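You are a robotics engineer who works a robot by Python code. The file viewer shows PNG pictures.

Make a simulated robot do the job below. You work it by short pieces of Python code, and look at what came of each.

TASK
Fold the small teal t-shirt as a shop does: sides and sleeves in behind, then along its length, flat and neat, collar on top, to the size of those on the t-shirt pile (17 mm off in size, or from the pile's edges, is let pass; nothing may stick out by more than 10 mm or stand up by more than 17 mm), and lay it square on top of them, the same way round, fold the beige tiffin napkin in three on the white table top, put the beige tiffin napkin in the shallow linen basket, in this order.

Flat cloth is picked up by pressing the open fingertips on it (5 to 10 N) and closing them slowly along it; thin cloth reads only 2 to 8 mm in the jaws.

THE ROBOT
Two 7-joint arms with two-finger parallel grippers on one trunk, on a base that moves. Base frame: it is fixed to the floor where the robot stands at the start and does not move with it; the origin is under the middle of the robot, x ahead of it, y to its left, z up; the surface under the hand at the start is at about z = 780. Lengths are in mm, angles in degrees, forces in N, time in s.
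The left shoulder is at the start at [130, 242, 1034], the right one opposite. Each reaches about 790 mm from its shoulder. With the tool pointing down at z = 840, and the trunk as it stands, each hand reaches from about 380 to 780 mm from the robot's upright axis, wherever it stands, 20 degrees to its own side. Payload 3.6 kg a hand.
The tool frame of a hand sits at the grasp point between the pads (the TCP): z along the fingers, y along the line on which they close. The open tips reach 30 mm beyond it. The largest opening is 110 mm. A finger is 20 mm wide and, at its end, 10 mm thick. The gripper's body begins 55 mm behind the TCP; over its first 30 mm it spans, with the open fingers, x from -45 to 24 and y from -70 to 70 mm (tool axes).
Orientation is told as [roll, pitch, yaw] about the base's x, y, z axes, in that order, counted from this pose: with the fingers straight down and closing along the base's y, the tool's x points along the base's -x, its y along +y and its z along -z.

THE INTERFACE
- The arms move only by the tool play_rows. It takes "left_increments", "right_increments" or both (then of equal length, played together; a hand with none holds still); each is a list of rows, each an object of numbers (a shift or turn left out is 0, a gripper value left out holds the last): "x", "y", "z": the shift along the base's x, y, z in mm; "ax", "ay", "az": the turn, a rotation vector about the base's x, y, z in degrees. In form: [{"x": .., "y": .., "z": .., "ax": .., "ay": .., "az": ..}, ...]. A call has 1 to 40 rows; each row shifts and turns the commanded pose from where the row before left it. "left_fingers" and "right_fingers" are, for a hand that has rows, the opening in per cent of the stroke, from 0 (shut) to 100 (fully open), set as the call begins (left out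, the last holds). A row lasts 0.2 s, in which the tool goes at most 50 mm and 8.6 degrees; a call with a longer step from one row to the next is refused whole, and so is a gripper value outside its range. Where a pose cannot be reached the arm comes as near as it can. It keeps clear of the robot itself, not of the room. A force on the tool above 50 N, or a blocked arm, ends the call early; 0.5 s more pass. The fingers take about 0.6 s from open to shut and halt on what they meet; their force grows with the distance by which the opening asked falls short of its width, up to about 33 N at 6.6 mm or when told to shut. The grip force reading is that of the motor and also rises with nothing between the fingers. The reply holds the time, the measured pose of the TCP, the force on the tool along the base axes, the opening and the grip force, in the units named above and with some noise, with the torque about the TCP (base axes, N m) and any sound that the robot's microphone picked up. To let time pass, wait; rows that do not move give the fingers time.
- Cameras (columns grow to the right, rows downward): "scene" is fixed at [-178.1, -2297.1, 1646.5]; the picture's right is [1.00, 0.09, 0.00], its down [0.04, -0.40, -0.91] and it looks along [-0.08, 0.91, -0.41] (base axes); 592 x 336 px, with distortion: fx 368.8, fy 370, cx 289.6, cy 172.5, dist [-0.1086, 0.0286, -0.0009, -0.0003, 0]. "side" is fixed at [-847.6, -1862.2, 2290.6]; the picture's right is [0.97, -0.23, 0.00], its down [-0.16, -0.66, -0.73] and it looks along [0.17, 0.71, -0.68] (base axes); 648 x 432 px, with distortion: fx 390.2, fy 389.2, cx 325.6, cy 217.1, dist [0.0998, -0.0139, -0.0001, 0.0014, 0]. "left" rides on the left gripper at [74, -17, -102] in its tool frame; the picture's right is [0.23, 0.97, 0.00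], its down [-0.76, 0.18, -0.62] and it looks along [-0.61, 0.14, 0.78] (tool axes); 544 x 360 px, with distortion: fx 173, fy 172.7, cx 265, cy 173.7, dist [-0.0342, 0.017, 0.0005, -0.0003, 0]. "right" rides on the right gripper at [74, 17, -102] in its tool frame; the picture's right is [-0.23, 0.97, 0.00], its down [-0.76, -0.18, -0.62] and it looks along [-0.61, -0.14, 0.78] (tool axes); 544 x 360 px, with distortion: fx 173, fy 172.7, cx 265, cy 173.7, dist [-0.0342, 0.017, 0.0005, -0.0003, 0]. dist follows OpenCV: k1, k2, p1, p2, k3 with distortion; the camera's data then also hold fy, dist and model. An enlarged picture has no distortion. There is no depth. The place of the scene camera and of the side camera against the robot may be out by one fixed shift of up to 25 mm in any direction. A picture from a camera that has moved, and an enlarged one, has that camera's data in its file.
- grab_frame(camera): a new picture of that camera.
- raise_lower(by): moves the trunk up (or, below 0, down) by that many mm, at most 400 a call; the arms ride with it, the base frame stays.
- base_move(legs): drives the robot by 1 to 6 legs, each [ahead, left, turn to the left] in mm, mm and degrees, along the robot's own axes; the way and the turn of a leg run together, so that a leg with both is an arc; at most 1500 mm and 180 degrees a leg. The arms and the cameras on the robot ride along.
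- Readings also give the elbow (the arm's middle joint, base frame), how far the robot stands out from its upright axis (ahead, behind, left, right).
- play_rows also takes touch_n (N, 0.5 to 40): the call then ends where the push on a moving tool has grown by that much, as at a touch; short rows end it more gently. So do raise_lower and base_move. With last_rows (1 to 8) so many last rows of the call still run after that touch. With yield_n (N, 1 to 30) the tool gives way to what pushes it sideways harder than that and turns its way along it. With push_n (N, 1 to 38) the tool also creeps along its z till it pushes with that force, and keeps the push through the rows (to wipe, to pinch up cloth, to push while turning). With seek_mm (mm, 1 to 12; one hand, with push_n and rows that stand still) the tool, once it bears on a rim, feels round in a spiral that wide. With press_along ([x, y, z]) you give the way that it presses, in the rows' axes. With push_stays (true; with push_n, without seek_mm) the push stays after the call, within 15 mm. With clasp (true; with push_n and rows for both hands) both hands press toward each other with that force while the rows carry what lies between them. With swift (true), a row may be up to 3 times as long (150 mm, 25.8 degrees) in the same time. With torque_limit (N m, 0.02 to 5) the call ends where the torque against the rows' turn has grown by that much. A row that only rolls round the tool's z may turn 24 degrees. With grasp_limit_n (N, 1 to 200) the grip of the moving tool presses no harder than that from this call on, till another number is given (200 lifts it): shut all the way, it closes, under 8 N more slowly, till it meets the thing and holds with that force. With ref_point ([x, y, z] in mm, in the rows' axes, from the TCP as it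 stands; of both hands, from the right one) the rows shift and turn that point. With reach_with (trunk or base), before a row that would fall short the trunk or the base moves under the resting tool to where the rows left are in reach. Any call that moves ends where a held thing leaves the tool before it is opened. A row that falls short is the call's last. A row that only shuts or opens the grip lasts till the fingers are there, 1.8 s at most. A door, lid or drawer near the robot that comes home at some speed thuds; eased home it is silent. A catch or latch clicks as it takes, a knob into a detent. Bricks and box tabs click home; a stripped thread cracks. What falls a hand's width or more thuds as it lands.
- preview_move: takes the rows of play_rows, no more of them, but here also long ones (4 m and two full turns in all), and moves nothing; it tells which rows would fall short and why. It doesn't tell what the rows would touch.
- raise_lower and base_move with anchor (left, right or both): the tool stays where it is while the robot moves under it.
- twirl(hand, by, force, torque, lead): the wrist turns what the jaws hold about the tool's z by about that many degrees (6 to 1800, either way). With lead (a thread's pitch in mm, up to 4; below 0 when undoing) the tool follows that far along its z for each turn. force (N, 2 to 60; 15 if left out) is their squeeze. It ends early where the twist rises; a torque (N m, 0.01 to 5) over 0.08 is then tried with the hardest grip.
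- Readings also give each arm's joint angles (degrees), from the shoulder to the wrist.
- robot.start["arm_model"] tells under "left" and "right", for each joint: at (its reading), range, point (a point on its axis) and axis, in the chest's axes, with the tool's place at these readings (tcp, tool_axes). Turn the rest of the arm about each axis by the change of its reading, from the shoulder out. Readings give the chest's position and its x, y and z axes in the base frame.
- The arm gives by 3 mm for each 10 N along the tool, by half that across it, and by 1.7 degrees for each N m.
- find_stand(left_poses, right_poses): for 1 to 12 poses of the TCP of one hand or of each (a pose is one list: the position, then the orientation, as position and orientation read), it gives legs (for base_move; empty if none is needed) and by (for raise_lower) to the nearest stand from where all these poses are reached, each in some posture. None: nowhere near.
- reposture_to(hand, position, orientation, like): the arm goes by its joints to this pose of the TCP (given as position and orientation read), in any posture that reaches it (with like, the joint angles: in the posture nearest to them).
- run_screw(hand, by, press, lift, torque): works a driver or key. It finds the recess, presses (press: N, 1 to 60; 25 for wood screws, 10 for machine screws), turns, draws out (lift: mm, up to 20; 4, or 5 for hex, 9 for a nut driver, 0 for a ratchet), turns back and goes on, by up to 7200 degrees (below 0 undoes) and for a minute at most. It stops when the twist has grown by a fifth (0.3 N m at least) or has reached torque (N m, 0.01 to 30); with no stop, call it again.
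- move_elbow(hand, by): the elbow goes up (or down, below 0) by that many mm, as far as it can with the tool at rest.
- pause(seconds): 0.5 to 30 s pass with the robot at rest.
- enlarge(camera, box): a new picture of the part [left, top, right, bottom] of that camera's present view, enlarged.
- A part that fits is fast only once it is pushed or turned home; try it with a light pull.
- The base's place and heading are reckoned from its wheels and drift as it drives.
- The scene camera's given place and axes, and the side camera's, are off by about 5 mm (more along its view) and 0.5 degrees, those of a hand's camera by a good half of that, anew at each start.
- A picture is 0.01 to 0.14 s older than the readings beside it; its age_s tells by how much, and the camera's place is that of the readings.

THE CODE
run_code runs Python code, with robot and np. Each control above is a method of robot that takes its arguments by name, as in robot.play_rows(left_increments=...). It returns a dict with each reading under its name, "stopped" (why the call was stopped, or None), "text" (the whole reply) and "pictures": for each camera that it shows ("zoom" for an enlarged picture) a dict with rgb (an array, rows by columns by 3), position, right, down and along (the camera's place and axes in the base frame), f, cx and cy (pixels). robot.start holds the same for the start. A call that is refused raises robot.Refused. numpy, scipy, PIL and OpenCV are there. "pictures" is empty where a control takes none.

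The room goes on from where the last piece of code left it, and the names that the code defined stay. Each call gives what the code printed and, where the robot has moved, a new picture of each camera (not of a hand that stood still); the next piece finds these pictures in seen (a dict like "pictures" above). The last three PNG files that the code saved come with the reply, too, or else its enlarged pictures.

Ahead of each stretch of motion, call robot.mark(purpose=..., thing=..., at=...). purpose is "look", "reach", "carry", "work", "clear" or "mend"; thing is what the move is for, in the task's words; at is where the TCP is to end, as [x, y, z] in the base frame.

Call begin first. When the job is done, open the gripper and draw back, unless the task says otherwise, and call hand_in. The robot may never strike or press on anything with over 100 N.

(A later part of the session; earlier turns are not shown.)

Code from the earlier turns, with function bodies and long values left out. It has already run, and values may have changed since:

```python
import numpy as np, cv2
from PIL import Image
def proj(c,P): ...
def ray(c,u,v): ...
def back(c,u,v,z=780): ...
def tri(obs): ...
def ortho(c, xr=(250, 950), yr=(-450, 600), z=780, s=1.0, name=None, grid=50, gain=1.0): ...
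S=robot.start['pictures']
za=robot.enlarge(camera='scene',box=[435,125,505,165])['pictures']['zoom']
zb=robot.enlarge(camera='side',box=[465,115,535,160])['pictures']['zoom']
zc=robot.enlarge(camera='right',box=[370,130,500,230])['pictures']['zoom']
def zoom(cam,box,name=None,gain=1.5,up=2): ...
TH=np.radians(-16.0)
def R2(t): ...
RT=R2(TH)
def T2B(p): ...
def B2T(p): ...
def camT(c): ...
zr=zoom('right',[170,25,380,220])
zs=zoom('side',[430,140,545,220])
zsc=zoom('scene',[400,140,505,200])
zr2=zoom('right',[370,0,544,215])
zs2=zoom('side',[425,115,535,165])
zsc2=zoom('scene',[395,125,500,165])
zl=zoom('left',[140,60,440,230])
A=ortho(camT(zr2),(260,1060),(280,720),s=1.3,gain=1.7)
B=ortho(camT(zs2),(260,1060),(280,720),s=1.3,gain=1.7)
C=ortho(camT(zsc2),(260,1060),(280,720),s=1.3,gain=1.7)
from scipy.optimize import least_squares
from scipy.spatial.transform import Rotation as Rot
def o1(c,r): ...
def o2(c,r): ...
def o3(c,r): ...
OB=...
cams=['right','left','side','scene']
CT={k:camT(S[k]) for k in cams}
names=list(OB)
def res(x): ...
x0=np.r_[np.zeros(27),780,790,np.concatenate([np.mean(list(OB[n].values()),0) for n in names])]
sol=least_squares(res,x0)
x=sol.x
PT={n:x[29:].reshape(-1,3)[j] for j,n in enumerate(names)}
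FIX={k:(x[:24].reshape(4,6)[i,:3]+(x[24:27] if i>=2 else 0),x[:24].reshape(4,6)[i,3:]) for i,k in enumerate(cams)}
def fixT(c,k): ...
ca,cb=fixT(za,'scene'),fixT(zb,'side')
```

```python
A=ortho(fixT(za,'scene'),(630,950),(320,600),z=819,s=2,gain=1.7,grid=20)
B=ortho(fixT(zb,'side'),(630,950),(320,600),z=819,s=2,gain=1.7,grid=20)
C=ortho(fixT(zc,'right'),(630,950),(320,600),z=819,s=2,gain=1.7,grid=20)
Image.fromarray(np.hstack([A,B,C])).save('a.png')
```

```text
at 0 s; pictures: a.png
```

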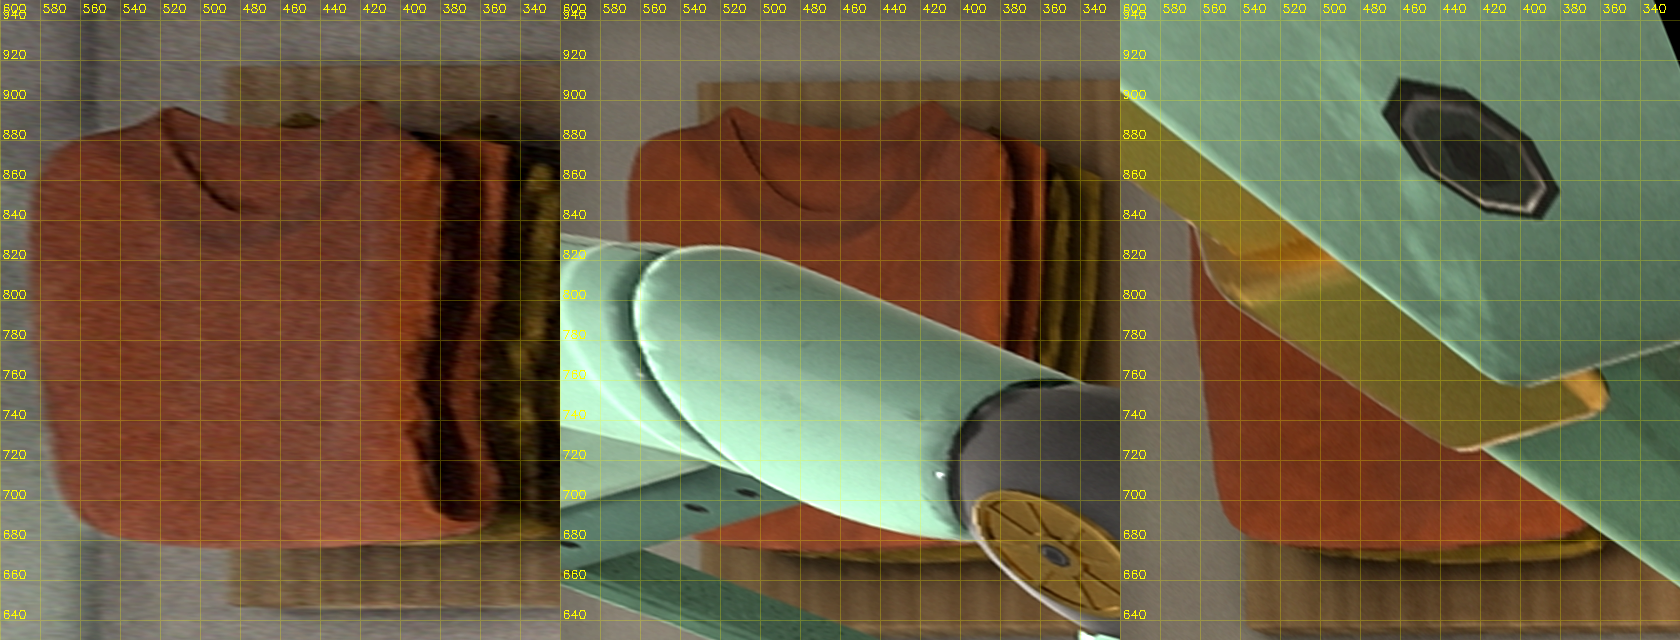

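```python
R0=np.diag([-1.,1,-1])
def ori2R(o): return Rot.from_euler('xyz',o,degrees=True).as_matrix()@R0
def R2ori(R): return Rot.from_matrix(R@R0).as_euler('xyz',degrees=True)
def RTab(yaw=0,tv=0,tu=0):
    # tool turned by yaw about the vertical, then tilted about table v (tv<0: fingers point to +u), then about table u (tu>0: fingers to +v); base frame
    return RT@Rot.from_euler('zyx',[yaw,tv,tu],degrees=True).as_matrix()@R0
def pose(p,R): return [float(a) for a in np.r_[T2B(p),R2ori(R)]]
for tilt in (0,-15,-30):
    L=[pose([885,115,812],RTab(-90,tilt)),pose([405,115,812],RTab(-90,0)),pose([715,115,830],RTab(-90,0))]
    Rr=[pose([795,-208,812],RTab(90,tilt)),pose([495,-208,812],RTab(90,0))]
    r=robot.find_stand(left_poses=L,right_poses=Rr);print(tilt,r['text'])
print(robot.find_stand(left_poses=[pose([870,540,860],RTab(0,0))],right_poses=[pose([870,380,860],RTab(0,0))])['text'])
zg=zoom('scene',[440,40,592,150],'a.png',1.6)
zh=zoom('side',[470,20,648,150],'b.png',1.4)
zi=zoom('side',[330,50,520,180],'c.png',1.2)
```

```text
0 legs: None
by: None
-15 legs: None
by: None
-30 legs: None
by: None
legs: None
by: None
at 0 s; pictures: scene, side, a.png, b.png, c.png
```

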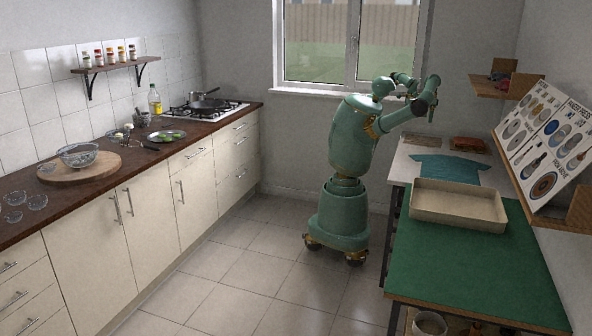

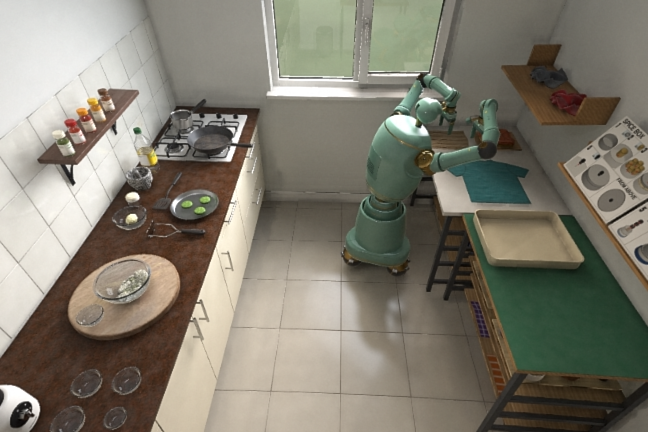

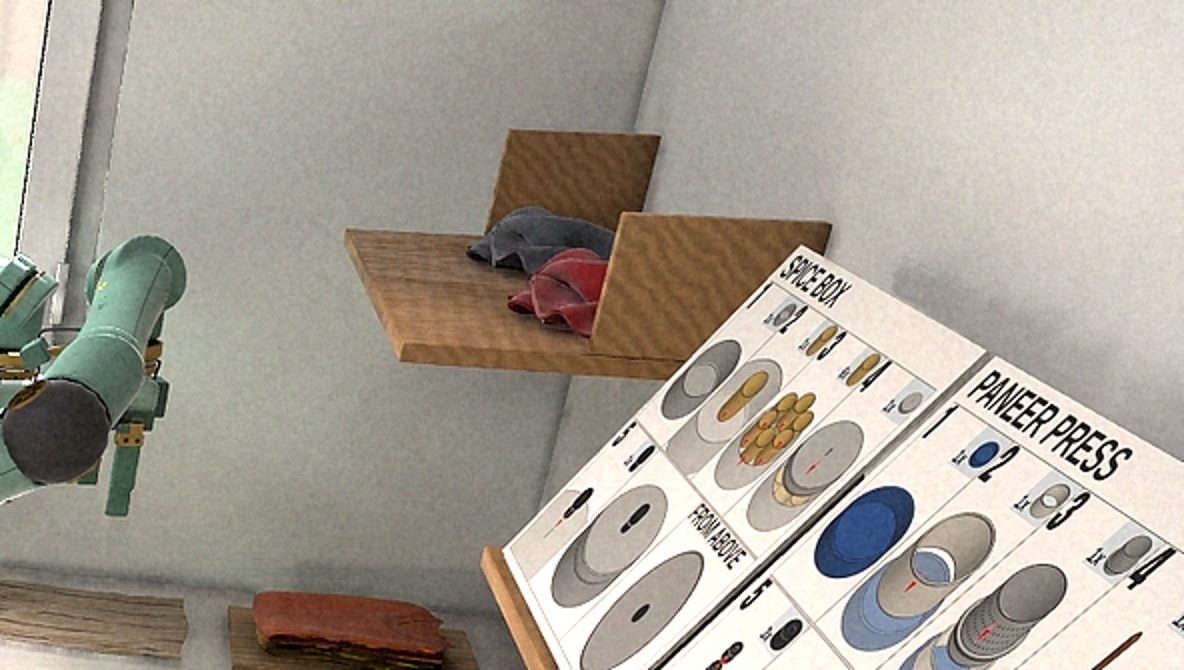

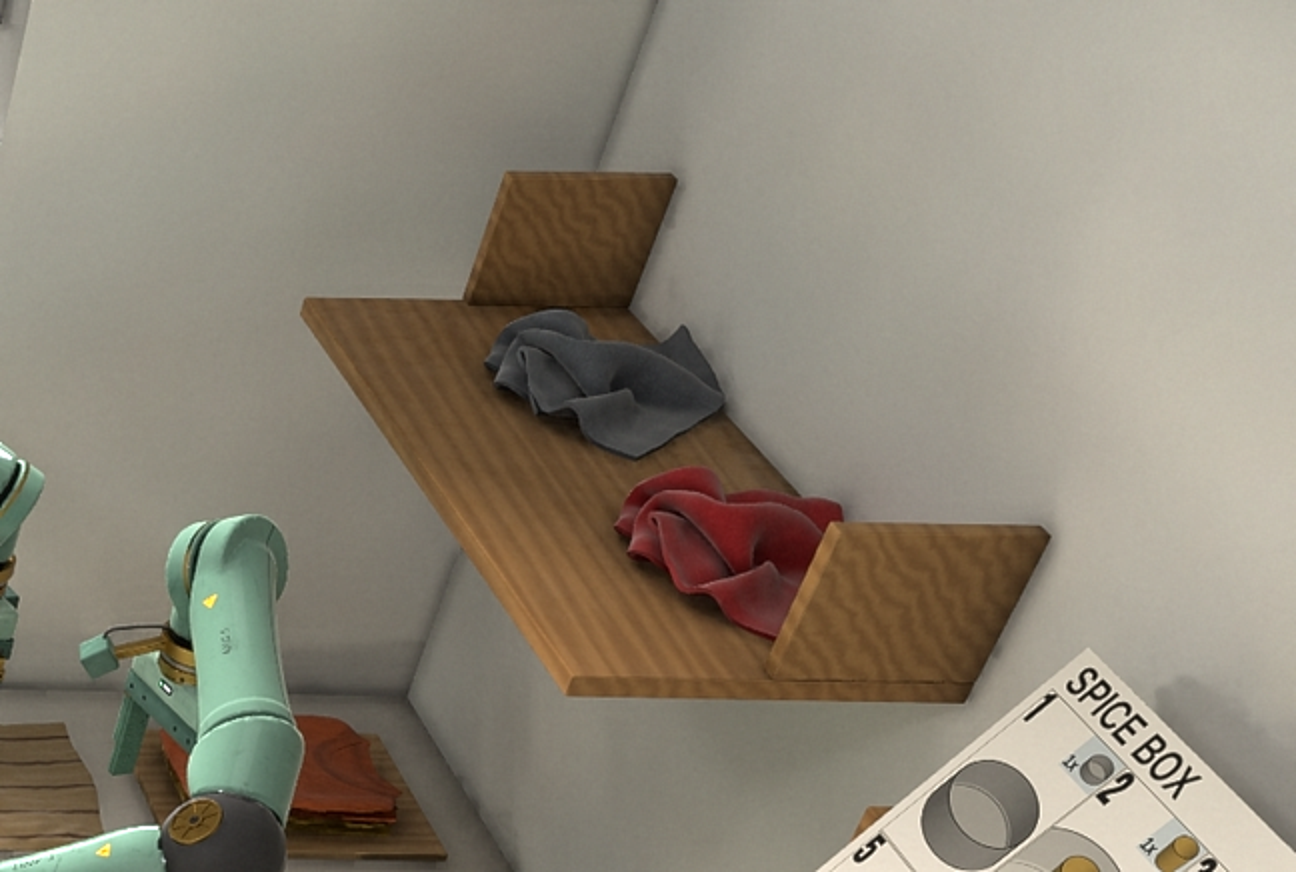

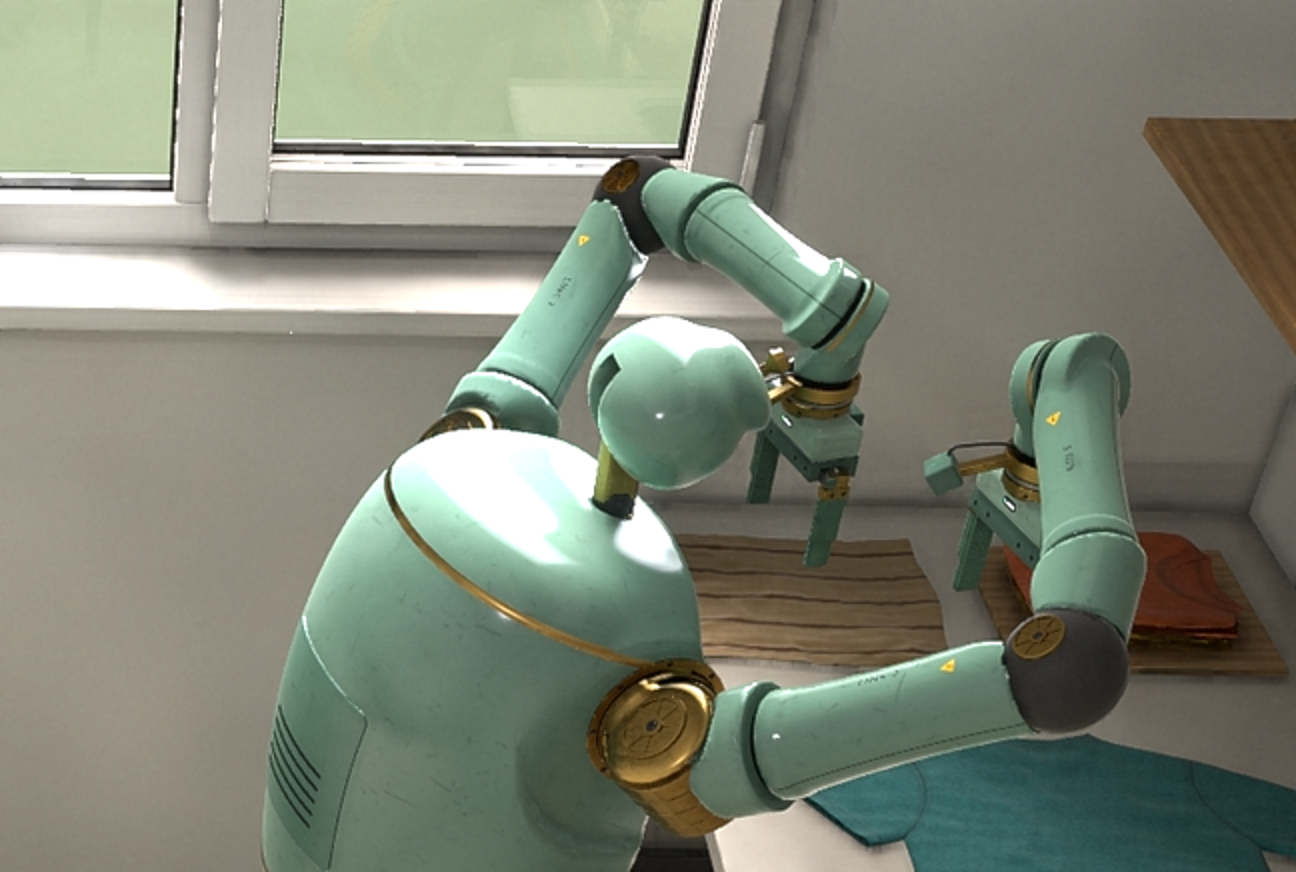

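```python
cg,ch=fixT(zg,'scene'),fixT(zh,'side')
for n,(p,q) in {'shelfL':((348,230),(306,298)),'shelfR':((402,345),(570,678)),'shelfRb':((402,361),(568,695)),'wall':((660,136),(677,176)),'ledge':((484,547),(868,807)),'poster':((803,246),(1088,649))}.items():
    print(n,tri([(cg,p[0]/2,p[1]/2),(ch,q[0]/2,q[1]/2)]))
for u in (405,700,780,830,885):
  for tilt in (0,-20,-35):
    for yaw in (-90,0,90):
        r=robot.find_stand(left_poses=[pose([u,115,812],RTab(yaw,tilt))]);print(u,tilt,yaw,r['legs'],r['by'])
```

```text
shelfL (array([ 704. ,  545.2, 1278.5]), [np.float64(0.3694819691874625), np.float64(0.36948196918768295)])
shelfR (array([ 703.3, -174.5, 1279.3]), [np.float64(0.34978440740400885), np.float64(0.3497844074038686)])
shelfRb (array([ 706.1, -175.9, 1265.5]), [np.float64(0.13325885842929203), np.float64(0.13325885842966434)])
wall (array([1000.6,  534.3, 1400.4]), [np.float64(0.41597498554513024), np.float64(0.41597498554555923)])
ledge (array([ 815.4, -351.1, 1213.3]), [np.float64(73.75890864711766), np.float64(73.75890864711747)])
poster (array([ 941.1, -350.2, 1406.3]), [np.float64(0.7234131570926202), np.float64(0.7234131570924991)])
405 0 -90 [] 0.0
405 0 0 [] 0.0
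405 0 90 [] 0.0
405 -20 -90 [] 0.0
405 -20 0 [] 0.0
405 -20 90 [] 0.0
405 -35 -90 [] 0.0
405 -35 0 [] 0.0
405 -35 90 [] 0.0
700 0 -90 [[0.0, 0.0, -30.0]] -100.0
700 0 0 [[0.0, 0.0, -30.0]] -100.0
700 0 90 [[0.0, 0.0, -30.0]] -100.0
700 -20 -90 [[0.0, 0.0, -15.0]] -100.0
700 -20 0 [[0.0, 0.0, -15.0]] -100.0
700 -20 90 [[0.0, 0.0, -15.0]] -100.0
700 -35 -90 [[75.0, -75.0, 0.0]] 0.0
700 -35 0 [[75.0, -75.0, 0.0]] 0.0
700 -35 90 [[75.0, -75.0, 0.0]] 0.0
780 0 -90 [[225.0, 0.0, 0.0], [0.0, 0.0, -30.0]] 100.0
780 0 0 [[225.0, 0.0, 0.0], [0.0, 0.0, -30.0]] 100.0
780 0 90 [[225.0, 0.0, 0.0], [0.0, 0.0, -30.0]] 100.0
780 -20 -90 [[75.0, 0.0, 0.0], [0.0, 0.0, -30.0]] 0.0
780 -20 0 [[75.0, 0.0, 0.0], [0.0, 0.0, -30.0]] 0.0
780 -20 90 [[75.0, 0.0, 0.0], [0.0, 0.0, -30.0]] 0.0
780 -35 -90 [[75.0, -75.0, 0.0], [0.0, 0.0, -15.0]] 0.0
780 -35 0 [[75.0, -75.0, 0.0], [0.0, 0.0, -15.0]] 0.0
780 -35 90 [[75.0, -75.0, 0.0], [0.0, 0.0, -15.0]] 0.0
830 0 -90 [[75.0, -75.0, 0.0], [0.0, 0.0, -60.0]] 0.0
830 0 0 [[75.0, -75.0, 0.0], [0.0, 0.0, -60.0]] 0.0
830 0 90 [[75.0, -75.0, 0.0], [0.0, 0.0, -60.0]] 0.0
830 -20 -90 [[75.0, -75.0, 0.0], [0.0, 0.0, -30.0]] 0.0
830 -20 0 [[75.0, -75.0, 0.0], [0.0, 0.0, -30.0]] 0.0
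830 -20 90 [[75.0, -75.0, 0.0], [0.0, 0.0, -30.0]] 0.0
830 -35 -90 [[75.0, 0.0, 0.0], [0.0, 0.0, -30.0]] 0.0
830 -35 0 [[75.0, 0.0, 0.0], [0.0, 0.0, -30.0]] 0.0
830 -35 90 [[75.0, 0.0, 0.0], [0.0, 0.0, -30.0]] 0.0
885 0 -90 [[225.0, 75.0, 0.0], [0.0, 0.0, -60.0]] 100.0
885 0 0 [[225.0, 75.0, 0.0], [0.0, 0.0, -60.0]] 100.0
885 0 90 [[225.0, 75.0, 0.0], [0.0, 0.0, -60.0]] 100.0
885 -20 -90 [[75.0, -75.0, 0.0], [0.0, 0.0, -60.0]] 0.0
885 -20 0 [[75.0, -75.0, 0.0], [0.0, 0.0, -60.0]] 0.0
885 -20 90 [[75.0, -75.0, 0.0], [0.0, 0.0, -60.0]] 0.0
885 -35 -90 [[225.0, 0.0, 0.0], [0.0, 0.0, -30.0]] 100.0
885 -35 0 [[225.0, 0.0, 0.0], [0.0, 0.0, -30.0]] 100.0
885 -35 90 [[225.0, 0.0, 0.0], [0.0, 0.0, -30.0]] 100.0
at 0 s; pictures: scene, side
```

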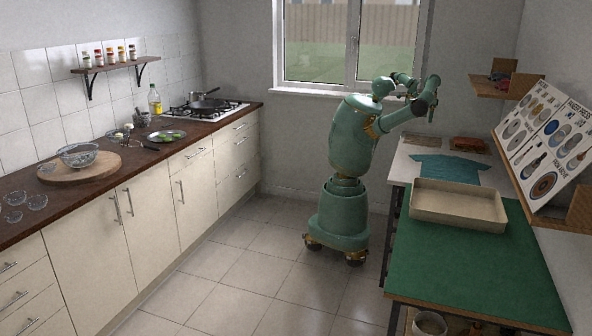

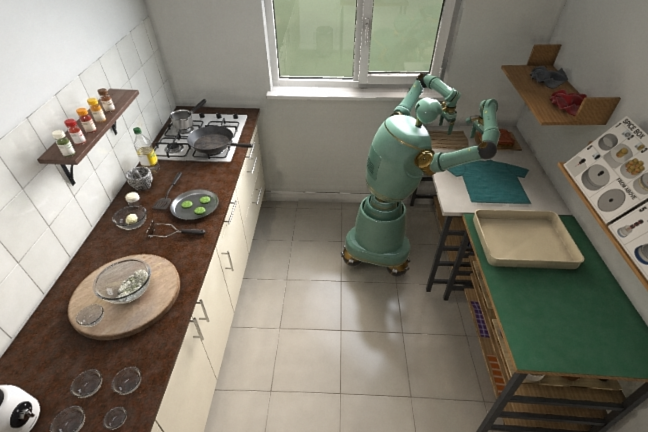

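```python
zt=zoom('scene',[270,60,450,280])
c=fixT(zt,'scene')
s=0.8;xs=np.arange(-400,600,1/s);zs_=np.arange(1350,0,-1/s)
X,Z=np.meshgrid(xs,zs_);P=np.stack([X,np.zeros_like(X),Z],-1)
uv=proj(c,B2T(P)).astype(np.float32)
im=np.clip(cv2.remap(np.ascontiguousarray(c['rgb']),uv[...,0],uv[...,1],cv2.INTER_CUBIC)*1.6,0,255).astype(np.uint8)
for xx in range(-400,600,100): cv2.line(im,(int((xx+400)*s),0),(int((xx+400)*s),2000),(255,255,0),1);cv2.putText(im,str(xx),(int((xx+400)*s)+2,12),0,0.4,(255,0,0),1)
for zz in range(0,1350,100): cv2.line(im,(0,int((1350-zz)*s)),(2000,int((1350-zz)*s)),(255,255,0),1);cv2.putText(im,str(zz),(2,int((1350-zz)*s)),0,0.4,(255,0,0),1)
Image.fromarray(im).save('a.png')
st=robot.start
def rowsto(p0,R0_,p1,R1):
    d=np.array(p1)-p0; a=np.degrees(Rot.from_matrix(R1@R0_.T).as_rotvec())
    return dict(x=float(d[0]),y=float(d[1]),z=float(d[2]),ax=float(a[0]),ay=float(a[1]),az=float(a[2]))
for u,tilt,yaw in ((405,0,-90),(405,0,90),(715,0,-90),(885,-30,-90),(885,-30,90)):
    r=robot.preview_move(left_increments=[rowsto(np.array(st['left_position']),ori2R(st['left_orientation']),T2B([u,115,812]),RTab(yaw,tilt))]);print(u,tilt,yaw,r['text'],list(r.keys()))
```

```text
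405 0 -90 every row is in reach ['stopped', 'text', 'every row is in reach', 'pictures']
405 0 90 every row is in reach ['stopped', 'text', 'every row is in reach', 'pictures']
715 0 -90 left hand would fall short: row 1 (row 1: joint 2 at its end (1 is at the shoulder); short by 81.0 mm and 19.0 degrees; no clear posture reaches the last pose from here; it does with the base 100.0 mm ahead and 0.0 to the left and the trunk moved by -150.0; with reach_with the robot looks for a place from which the rows are in reach) ['stopped', 'text', 'left hand would fall short', 'pictures']
885 -30 -90 left hand would fall short: row 1 (row 1: joint 2 at its end (1 is at the shoulder); short by 190.0 mm and 34.0 degrees; no clear posture reaches the last pose from here; it does with the base 141.0 mm ahead and -141.0 to the left and the trunk moved by -150.0; with reach_with the robot looks for a place from which the rows are in reach) ['stopped', 'text', 'left hand would fall short', 'pictures']
885 -30 90 left hand would fall short: row 1 (row 1: the arm is stretched; short by 182.0 mm and 25.0 degrees; no clear posture reaches the last pose from here; it does with the base 141.0 mm ahead and -141.0 to the left and the trunk moved by -150.0; with reach_with the robot looks for a place from which the rows are in reach) ['stopped', 'text', 'left hand would fall short', 'pictures']
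at 0 s; pictures: scene, side, a.png
```

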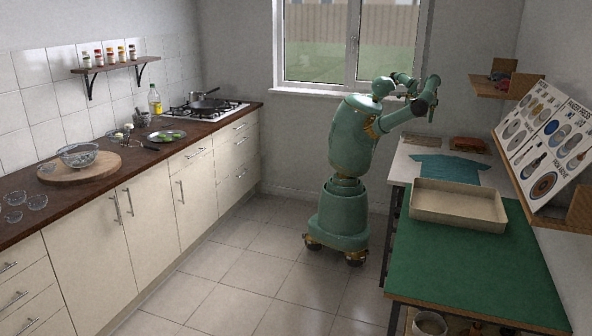

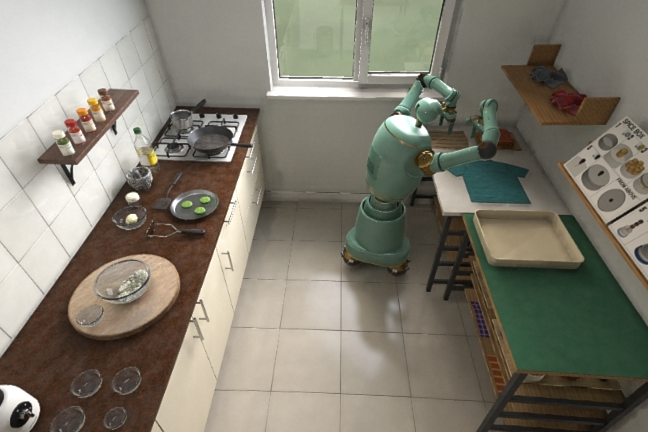

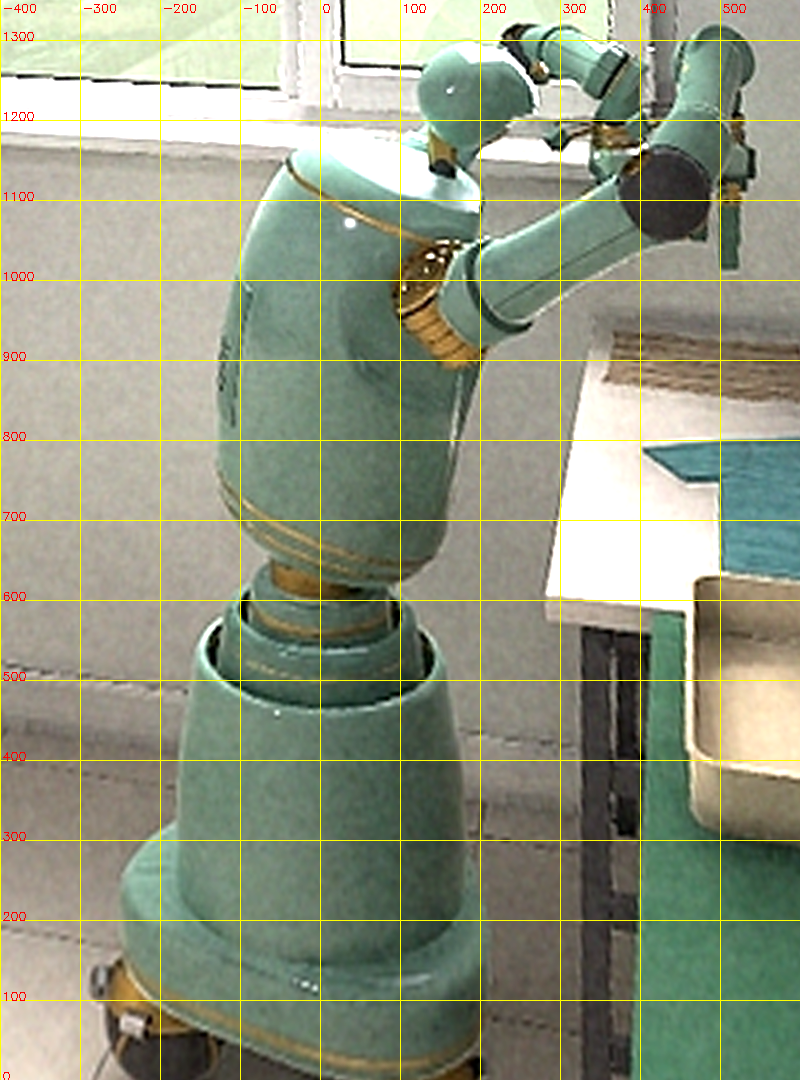

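```python
AM=st['arm_model']
def fk(h,q):
    m=AM[h];R=np.eye(3);t=np.zeros(3);pts=[];axs=[]
    for i in range(7):
        p=np.array(m['point'][i]);a=np.array(m['axis'][i]);a=a/np.linalg.norm(a)
        pts.append(R@p+t);axs.append(R@a)
        Ri=Rot.from_rotvec(a*np.radians(q[i]-m['at'][i])).as_matrix()
        t=R@(p-Ri@p)+t;R=R@Ri
    return R@np.array(m['tcp'])+t,R@np.array(m['tool_axes']).T,np.array(pts),np.array(axs)
def chest(u0,v0,hd,bow=18.,lift=0):
    # table frame
    Rz=R2(np.radians(hd));b=np.radians(bow)
    return np.array([u0,v0,0])+Rz@np.array([361.5*np.sin(b),0,696+lift+361.5*np.cos(b)]),Rz@Rot.from_euler('y',b).as_matrix()
def ik(h,q,ch,p,Rt,it=60):
    # p,Rt in table frame
    cp,cR=ch;pt=cR.T@(np.array(p,float)-cp);Rg=cR.T@Rt
    rg=np.array(AM[h]['range']);q=np.array(q,float)
    for _ in range(it):
        P,R,pts,axs=fk(h,q)
        e=np.r_[(pt-P)/200,Rot.from_matrix(Rg@R.T).as_rotvec()]
        if np.linalg.norm(e)<1e-3: break
        J=np.vstack([np.cross(axs,P-pts).T/200,axs.T])
        w=np.ones(7)
        for k in range(3):
            Jw=J*w;dq=w*(Jw.T@np.linalg.solve(Jw@Jw.T+1e-3*np.eye(6),e))
            bad=((q>=rg[:,1]-1e-6)&(dq>0))|((q<=rg[:,0]+1e-6)&(dq<0))
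            if not bad.any():break
            w[bad]=0
        dq=np.degrees(dq);dq*=min(1,8/max(abs(dq).max(),1e-9))
        q=np.clip(q+dq,rg[:,0],rg[:,1])
    P,R,pts,axs=fk(h,q)
    return q,np.linalg.norm(pt-P),np.degrees(np.linalg.norm(Rot.from_matrix(Rg@R.T).as_rotvec())),cp+cR@pts[3]
def Rt_(yaw=0,tv=0,tu=0): return RT.T@RTab(yaw,tv,tu)
def follow(h,q,seq,n=8,pr=True):
    # seq: list of (stand,(u,v,z),(yaw,tv,tu))
    for a,b in zip(seq[:-1],seq[1:]):
        worst=0
        for f in np.linspace(0,1,n+1)[1:]:
            s_,p,o=[np.array(a[i],float)*(1-f)+np.array(b[i],float)*f for i in range(3)]
            q,ep,er,el=ik(h,q,chest(*s_),p,Rt_(*o));worst=max(worst,ep)
        if pr: print(h,b[1],b[2],'q',q.round(),'err %.0f %.0f worst %.0f'%(ep,er,worst),'elb',el.round())
    return q
s0=(0,0,16,18);sN=(40,-45,0,18);sF=(75,-10,-11,30)
for h,ys in(('left',(-90,90)),('right',(-90,90))):
  for y in ys:
    p0=B2T(st[h+'_position'])
    pts=[(405,115,812),(560,115,930),(715,115,830),(885,115,812),(730,115,930),(575,115,830)] if h=='left' else [(490,-208,812),(560,-208,870),(625,-208,830),(798,-208,812),(730,-208,870),(660,-208,830)]
    seq=[(s0,p0,(16,0,0)),(sN,p0+[40,-45,0],(0,0,0))]+[(sN if i<3 else sF,p,(y,0,0)) for i,p in enumerate(pts)]
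    follow(h,AM[h]['at'],seq);print()
```

```text
left [ 389.4  169.2 1040.8] (0, 0, 0) q [ 170.   55. -114.  135.  164. -105.  105.] err 13 3 worst 13 elb [ 275.  437. 1206.]
left (405, 115, 812) (-90, 0, 0) q [ 116.   45. -106.  142.  113.  -95.   35.] err 0 0 worst 0 elb [ 408.  399. 1059.]
left (560, 115, 930) (-90, 0, 0) q [ 128.   38.  -99.  106.  140. -108.   11.] err 0 0 worst 0 elb [ 419.  368. 1119.]
left (715, 115, 830) (-90, 0, 0) q [ 109.   20.  -96.   59.  126. -104.  -18.] err 0 0 worst 0 elb [ 474.  274. 1037.]
left (885, 115, 812) (-90, 0, 0) q [ 121.   26.  -92.   46.  127. -109.  -23.] err 0 0 worst 0 elb [ 624.  241. 1003.]
left (730, 115, 930) (-90, 0, 0) q [ 141.   47.  -97.   98.  146. -119.   12.] err 0 0 worst 0 elb [ 570.  353. 1081.]
left (575, 115, 830) (-90, 0, 0) q [ 134.   59. -101.  138.  128. -103.   32.] err 0 0 worst 0 elb [ 542.  402. 1039.]

left [ 389.4  169.2 1040.8] (0, 0, 0) q [ 170.   55. -114.  135.  164. -105.  105.] err 13 3 worst 13 elb [ 275.  437. 1206.]
left (405, 115, 812) (90, 0, 0) q [ 155.   20. -147.  136.  129.  -44.  172.] err 16 8 worst 16 elb [ 391.  290. 1235.]
left (560, 115, 930) (90, 0, 0) q [ 158.   22. -141.  106.  153.  -70.  159.] err 0 0 worst 11 elb [ 376.  299. 1247.]
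left (715, 115, 830) (90, 0, 0) q [ 128.   10. -139.   59.  155.  -78.  143.] err 0 0 worst 0 elb [ 470.  234. 1117.]
left (885, 115, 812) (90, 0, 0) q [ 137.   19. -139.   46.  158.  -87.  140.] err 0 0 worst 0 elb [ 620.  214. 1066.]
left (730, 115, 930) (90, 0, 0) q [ 170.   35. -140.   98.  153.  -86.  165.] err 0 0 worst 0 elb [ 532.  314. 1189.]
left (575, 115, 830) (90, 0, 0) q [ 170.   42. -147.  130.  135.  -64.  172.] err 16 9 worst 16 elb [ 524.  348. 1171.]

right [ 512.6  -91.8 1110.8] (0, 0, 0) q [ 146.   17.  -90.   87. -100.  128. -152.] err 0 0 worst 0 elb [ 412. -352. 1222.]
right (490, -208, 812) (-90, 0, 0) q [ 105.   45.  -93.  125. -128.  106.  -43.] err 0 0 worst 0 elb [ 411. -486. 1019.]
right (560, -208, 870) (-90, 0, 0) q [ 113.   40.  -91.  108. -122.  110.  -57.] err 0 0 worst 0 elb [ 427. -465. 1055.]
right (625, -208, 830) (-90, 0, 0) q [ 109.   34.  -94.   91. -123.  105.  -66.] err 0 0 worst 0 elb [ 446. -435. 1036.]
right (798, -208, 812) (-90, 0, 0) q [ 122.    2.  -94.   43. -120.  107.  -95.] err 0 0 worst 0 elb [ 533. -326. 1007.]
right (730, -208, 870) (-90, 0, 0) q [ 128.   16.  -92.   73. -120.  113.  -81.] err 0 0 worst 0 elb [ 512. -398. 1042.]
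right (660, -208, 830) (-90, 0, 0) q [ 123.   25.  -90.   96. -123.  111.  -66.] err 0 0 worst 0 elb [ 492. -444. 1014.]

right [ 512.6  -91.8 1110.8] (0, 0, 0) q [ 146.   17.  -90.   87. -100.  128. -152.] err 0 0 worst 0 elb [ 412. -352. 1222.]
right (490, -208, 812) (90, 0, 0) q [ 150.   18. -147.  135. -110.   43. -172.] err 24 12 worst 24 elb [ 410. -370. 1217.]
right (560, -208, 870) (90, 0, 0) q [ 156.   18. -147.  129. -108.   42. -172.] err 41 22 worst 41 elb [ 390. -369. 1242.]
right (625, -208, 830) (90, 0, 0) q [ 145.   18. -147.  117. -114.   41. -172.] err 41 25 worst 41 elb [ 425. -370. 1196.]
right (798, -208, 812) (90, 0, 0) q [ 153.    4. -147.   98. -112.   27. -172.] err 51 35 worst 51 elb [ 492. -341. 1150.]
right (730, -208, 870) (90, 0, 0) q [ 167.    4. -147.  113. -105.   28. -172.] err 50 32 worst 50 elb [ 448. -337. 1212.]
right (660, -208, 830) (90, 0, 0) q [ 167.    4. -147.  121. -104.   29. -172.] err 39 24 worst 49 elb [ 447. -335. 1213.]
at 0 s; pictures: none, as the robot has not moved
```

```python
cur=dict(st)
def prev_from(stand,seqs):
    # seqs: {hand:[(p_table,(yaw,tv,tu)),...]} previewed as from another stand
    cp,cR=chest(*stand);c0=np.array(cur['chest position']);R0c=np.array(cur['chest axes']).T
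    kw={}
    for h,seq in seqs.items():
        p=np.array(cur[h+'_position']);R=ori2R(cur[h+'_orientation']);rows=[]
        for q,o in seq:
            p1=c0+R0c@(cR.T@(np.array(q,float)-cp));R1=R0c@cR.T@Rt_(*o)
            rows.append(rowsto(p,R,p1,R1));p,R=p1,R1
        kw[h+'_increments']=rows
    return robot.preview_move(**kw)['text']
o=(-90,0,0)
near={'left':[(p,o) for p in[(405,115,870),(405,115,810),(420,115,810),(470,115,880),(560,115,930),(715,115,830)]],'right':[(p,o) for p in [(490,-208,870),(490,-208,810),(510,-208,810),(530,-208,850),(560,-208,870),(625,-208,830)]]}
far={'left':[(p,o) for p in[(700,115,900),(888,115,850),(888,115,810),(730,115,930),(575,115,830)]],'right':[(p,o) for p in [(700,-208,900),(798,-208,850),(798,-208,810),(730,-208,870),(660,-208,830)]]}
for s_ in((62,-15,-8),(62,0,-8),(40,-45,0),(70,-10,-10)):
    print(s_,'near',prev_from(s_+(18,),near));print('   far',prev_from(s_+(33,),far))
```

```text
(62, -15, -8) near left hand would fall short: row 1, 2, 3, 4 (row 1: joint 4 at its end (1 is at the shoulder); short by 59.0 mm and 23.0 degrees; another posture of the arm reaches the last pose; with reach_with the robot looks for a place from which the rows are in reach)
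   far every row is in reach
(62, 0, -8) near left hand would fall short: row 1, 2, 3 (row 1: joint 4 at its end (1 is at the shoulder); short by 50.0 mm and 20.0 degrees; another posture of the arm reaches the last pose; with reach_with the robot looks for a place from which the rows are in reach)
   far every row is in reach
(40, -45, 0) near every row is in reach
   far left hand would fall short: row 2, 3 (row 2: the arm is stretched; short by 41.0 mm and 0.0 degrees; another posture of the arm reaches the last pose; with reach_with the robot looks for a place from which the rows are in reach)
(70, -10, -10) near left hand would fall short: row 1, 2, 3, 4 (row 1: joint 4 at its end (1 is at the shoulder); short by 73.0 mm and 28.0 degrees; another posture of the arm reaches the last pose; with reach_with the robot looks for a place from which the rows are in reach)
   far every row is in reach
at 0 s; pictures: scene, side
```

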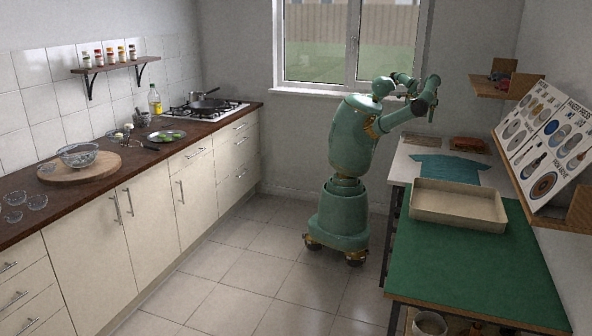

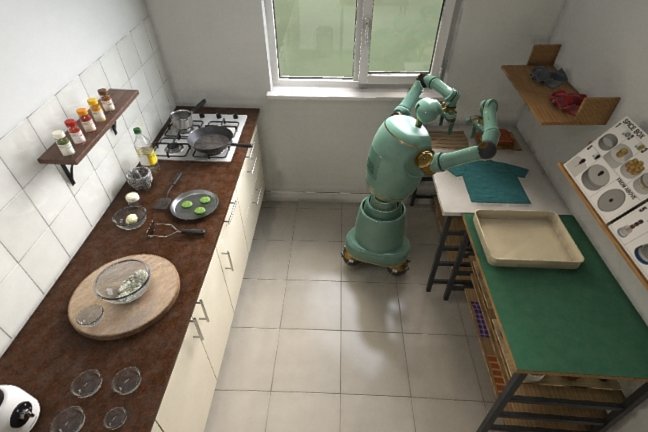

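```python
from scipy.interpolate import PchipInterpolator, CubicSpline
# OFF: correction (du,dv,dz) per hand: true table position = told + OFF
OFF={'left':np.zeros(3),'right':np.zeros(3)}
LOG=[]
def upd(r):
    for k,v in r.items():
        if k!='pictures': cur[k]=v
    LOG.append(r); return r
def pos(h): return B2T(cur[h+'_position'])+OFF[h]
def oriT(h): return Rot.from_matrix(RT.T@ori2R(cur[h+'_orientation'])@R0).as_euler('zyx',degrees=True)
def stand():
    x,y,hd=cur['robot x, y, heading'];p=B2T([x,y,0]);return np.array([p[0],p[1],hd+16])
def show():
    ca=np.array(cur['chest axes'])
    print('t',cur['t'],'stopped',cur['stopped'],'stand',stand(),'chest',B2T(cur['chest position']),'bow %.1f'%np.degrees(np.arcsin(-ca[0,2])))
    for h in('left','right'):
        print(' ',h,pos(h),oriT(h),'F',B2T(cur[h+'_ft_force']),'open',cur[h+'_opening'],'grip',cur[h+'_grip_force'],'elb',B2T(cur[h+'_elbow']).round(),'q',np.round(cur[h+'_joint angles']))
def mark(purpose,thing,at): robot.mark(purpose=purpose,thing=thing,at=[float(a) for a in T2B(at)])
def plan(ways,n=None,v=200.,w=35.,ease=True,tt=None):
    # ways: {hand:[(p,(yaw,tv,tu) or None),...]} equal counts; smooth path through them
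    K={}
    for h,wp in ways.items():
        o=oriT(h);a=[np.r_[pos(h),o]]
        for p,oo in wp:
            if oo is not None:
                oo=np.array(oo,float)
                if len(a)==1: a[0][3]+=360*np.round((oo[0]-a[0][3])/360)
                o=oo
            a.append(np.r_[p,o])
        K[h]=np.array(a,float)
    seg=np.max([np.maximum(np.linalg.norm(np.diff(a[:,:3],axis=0),axis=1)/v,np.linalg.norm(np.diff(a[:,3:],axis=0),axis=1)/w) for a in K.values()],0)+1e-3
    if tt is not None: seg=np.array(tt,float)
    T=np.r_[0,np.cumsum(seg)]
    if n is None: n=max(1,int(np.ceil(T[-1]/0.2*(1.2 if ease else 1))))
    while True:
        f=np.linspace(0,1,n+1)
        if ease and n>2:
            sp=np.minimum(1,np.minimum(np.arange(n)+.7,n-np.arange(n)-.3)/max(1.5,n*0.2));f=np.r_[0,np.cumsum(sp)]/sp.sum()
        kw={};ok=True
        for h,a in K.items():
            Q=PchipInterpolator(T,a)(f*T[-1]);rows=[]
            for q0,q1 in zip(Q[:-1],Q[1:]):
                r=rowsto(T2B(q0[:3]),RTab(*q0[3:]),T2B(q1[:3]),RTab(*q1[3:]));rows.append(r)
                if np.linalg.norm([r['x'],r['y'],r['z']])>49 or np.linalg.norm([r['ax'],r['ay'],r['az']])>8.5: ok=False
            kw[h+'_increments']=rows
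        if ok: return kw
        n+=1
def go(ways,n=None,v=200.,w=35.,ease=True,tt=None,op=None,check=True,hold=0,**k):
    kw=plan(ways,n,v,w,ease,tt)
    for h in ways: kw[h+'_increments']+=[{'x':0.}]*hold
    if check:
        t=robot.preview_move(**kw)['text']
        if 'every row is in reach' not in t: print('NOT MOVED:',t);raise RuntimeError(t)
    for h,o in (op or {}).items(): kw[h+'_fingers']=float(np.clip(o/1.1,0,100))
    r=upd(robot.play_rows(**kw,**k))
    if r['stopped']: print('STOPPED',r['stopped'])
    return r
def drive(u,v,hd,**k):
    s=stand();turn=hd-s[2];D=R2(-np.radians(s[2]+turn/2))@np.array([u-s[0],v-s[1],0])
    if abs(turn)>1e-3: D*=np.radians(turn/2)/np.sin(np.radians(turn/2))
    return upd(robot.base_move(legs=[[float(D[0]),float(D[1]),float(turn)]],**k))
mark('reach','small teal t-shirt',[410,112,845])
r=drive(35,-35,0);show()
go({'left':[((415,135,930),(-60,0,0)),((410,112,845),(-90,0,0))],'right':[((500,-190,940),(-60,0,0)),((499,-206,845),(-90,0,0))]},op={'left':38,'right':36});show()
```

```text
t 1.6 stopped None stand [ 36.4 -37.3   0.1] chest [ 147.3  -35.8 1040. ] bow 18.0
  left [ 430.7   73.8 1040.8] [-0.3  0.1  0. ] F [0.  0.  0.1] open 110.1 grip 0.0 elb [ 371.  357. 1216.] q [ 150.   34.  -96.  119.  164. -109.  117.]
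  right [ 477.8 -211.2 1110.4] [ 0.  -0.2  0.1] F [0.  0.3 0. ] open 110.1 grip 0.1 elb [ 355. -457. 1207.] q [ 151.   40.  -93.  104. -101.  133. -160.]
t 5.9 stopped None stand [ 36.5 -37.3   0.1] chest [ 146.7  -35.4 1040.7] bow 17.9
  left [410.1 112.6 845.1] [-90.    0.1  -0.1] F [ 0.2 -0.  -0.1] open 38.4 grip 0.1 elb [ 409.  401. 1014.] q [ 102.   44.  -84.  140.  128. -116.   44.]
  right [ 498.2 -205.1  846.2] [-89.8   0.1  -0.1] F [-0.   0.1  0.2] open 36.0 grip 0.0 elb [ 405. -479. 1043.] q [ 110.   45.  -92.  122. -123.  108.  -48.]
at 6 s; pictures: scene, right, left, side
```

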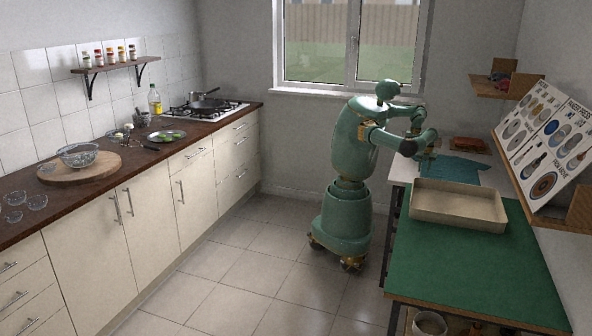

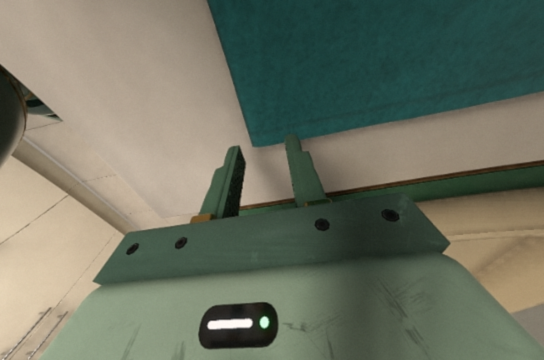

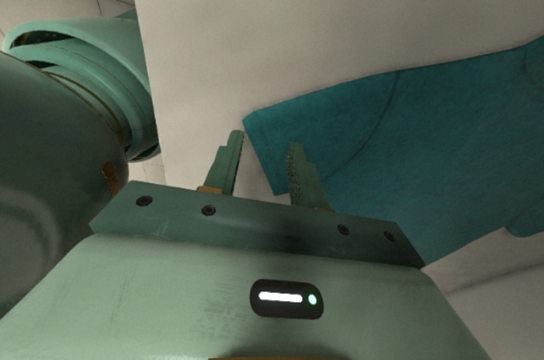

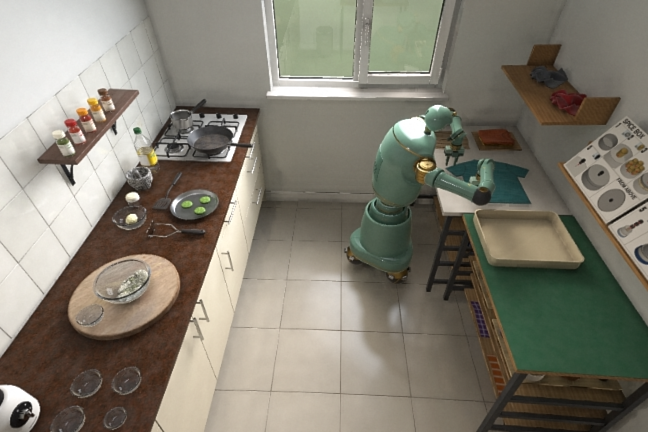

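```python
def hcam(h,box=None):
    c=robot.enlarge(camera=h,box=box)['pictures']['zoom'] if box else robot.grab_frame(camera=h)['pictures'][h]
    d=camT(c);d['position']=d['position']+OFF[h];return d
def tips(h,w=None):
    R=RT.T@ori2R(cur[h+'_orientation']);p=pos(h);w=cur[h+'_opening'] if w is None else w
    return [np.array([p+R@np.array([a,sg*(w/2+b),30]) for a,b in((-10,0),(10,0),(10,10),(-10,10))]) for sg in(-1,1)]
def foot(h,c,half=90,z=786,s=3,ctr=None,gain=1.6,grid=20):
    p=pos(h) if ctr is None else ctr;xr=(round(p[0])-half,round(p[0])+half);yr=(round(p[1])-half,round(p[1])+half)
    im=ortho(c,xr,yr,z=z,s=s,gain=gain,grid=grid)
    for q in tips(h):
        cv2.polylines(im,[np.array([[(yr[1]-a[1])*s,(xr[1]-a[0])*s] for a in q]).astype(np.int32)],True,(255,0,0),1)
    return im
def save(n,*ims):
    H=max(i.shape[0] for i in ims)
    Image.fromarray(np.hstack([np.pad(i,((0,H-i.shape[0]),(0,4),(0,0))) for i in ims])).save(n)
def tipview(h,c,gain=1.6):
    im=np.clip(c['rgb']*gain,0,255).astype(np.uint8)
    for q in tips(h): cv2.polylines(im,[proj(c,q).round().astype(np.int32)],True,(255,0,0),1)
    return im
cl=hcam('left',[180,70,360,200]);cr=hcam('right',[180,70,360,200])
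save('a.png',foot('left',cl),foot('right',cr));save('b.png',tipview('left',cl),tipview('right',cr))
```

```text
at 6 s; pictures: a.png, b.png
```

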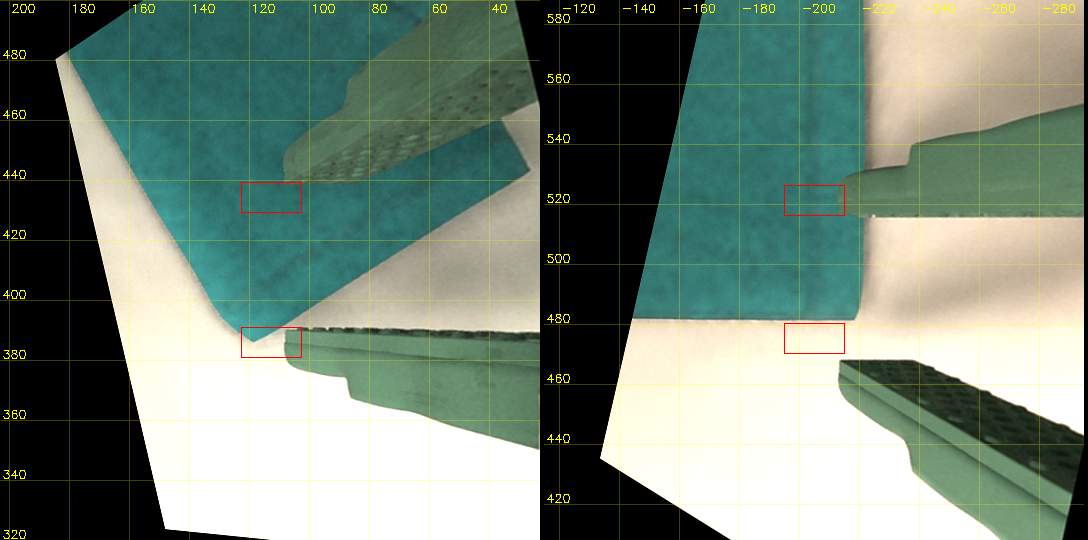

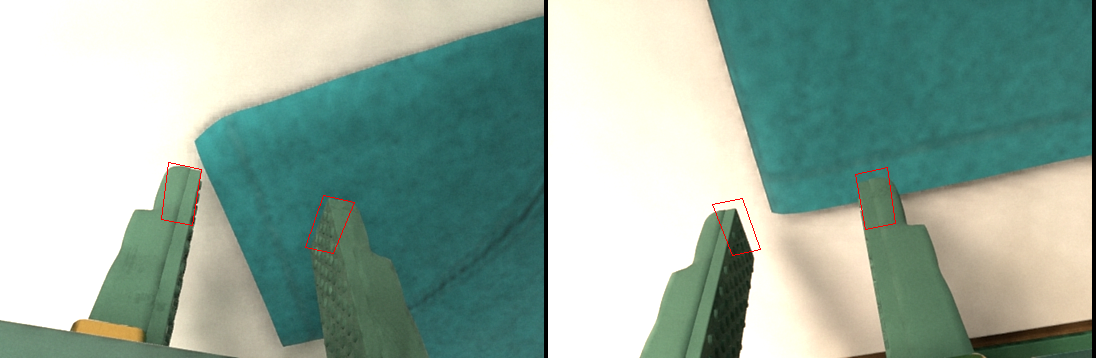

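```python
mark('reach','small teal t-shirt',[411,119,812])
go({'left':[((411,119,822),(-90,0,0))],'right':[((502,-204,822),(-90,0,0))]},n=2)
Z=[{'x':0.}]
r=upd(robot.play_rows(left_increments=Z*7,right_increments=Z*7,push_n=7));print(r['text']);show()
cl=hcam('left',[180,70,360,200]);cr=hcam('right',[180,70,360,200])
save('b.png',tipview('left',cl),tipview('right',cr))
```

```text
t: 8.6
left_position: [427.3, 1.4, 813.6]
left_orientation: [0.0, -0.2, -106.0]
left_ft_force: [-0.1, -1.4, 7.3]
left_mean force: [0.31, -0.02, 3.21]
left_ft_torque: [-0.06, 0.03, 0.0]
left_opening: 37.2
left_grip_force: 0.1
left_joint angles: [96.1, 45.6, -85.3, 139.8, 119.9, -114.7, 41.6]
left_elbow: [496.9, 282.9, 989.1]
right_position: [425.7, -334.3, 814.4]
right_orientation: [0.3, -0.1, -106.3]
right_ft_force: [0.8, 0.6, 6.9]
right_mean force: [0.32, -0.13, 3.79]
right_ft_torque: [-0.07, -0.16, 0.02]
right_opening: 36.0
right_grip_force: 0.1
right_joint angles: [106.3, 44.9, -94.1, 121.5, -126.7, 104.1, -45.5]
right_elbow: [259.9, -570.2, 1026.0]
left joints allow a turn about the tool's z of: [240.0, -140.0]
right joints allow a turn about the tool's z of: [240.0, -130.0]
trunk travel left (down, up): [-153.0, 610.0]
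robot x, y, heading: [24.8, -45.9, -15.9]
stands out: [520.0, 320.0, 510.0, 500.0]
chest position: [130.5, -74.3, 1040.8]
chest axes: [[0.9148, -0.2621, -0.3072], [0.2755, 0.9613, 0.0001], [0.2953, -0.0847, 0.9516]]
t 8.6 stopped None stand [ 36.5 -37.3   0.1] chest [ 145.9  -35.5 1040.8] bow 17.9
  left [410.4 119.1 813.6] [-90.    0.   -0.2] F [ 0.3 -1.4  7.3] open 37.2 grip 0.1 elb [400. 409. 989.] q [  96.   46.  -85.  140.  120. -115.   42.]
  right [ 501.4 -204.   814.4] [-90.3  -0.3  -0.1] F [0.6 0.8 6.9] open 36.0 grip 0.1 elb [ 407. -476. 1026.] q [ 106.   45.  -94.  122. -127.  104.  -46.]
at 9 s; pictures: scene, right, left, side, b.png
```

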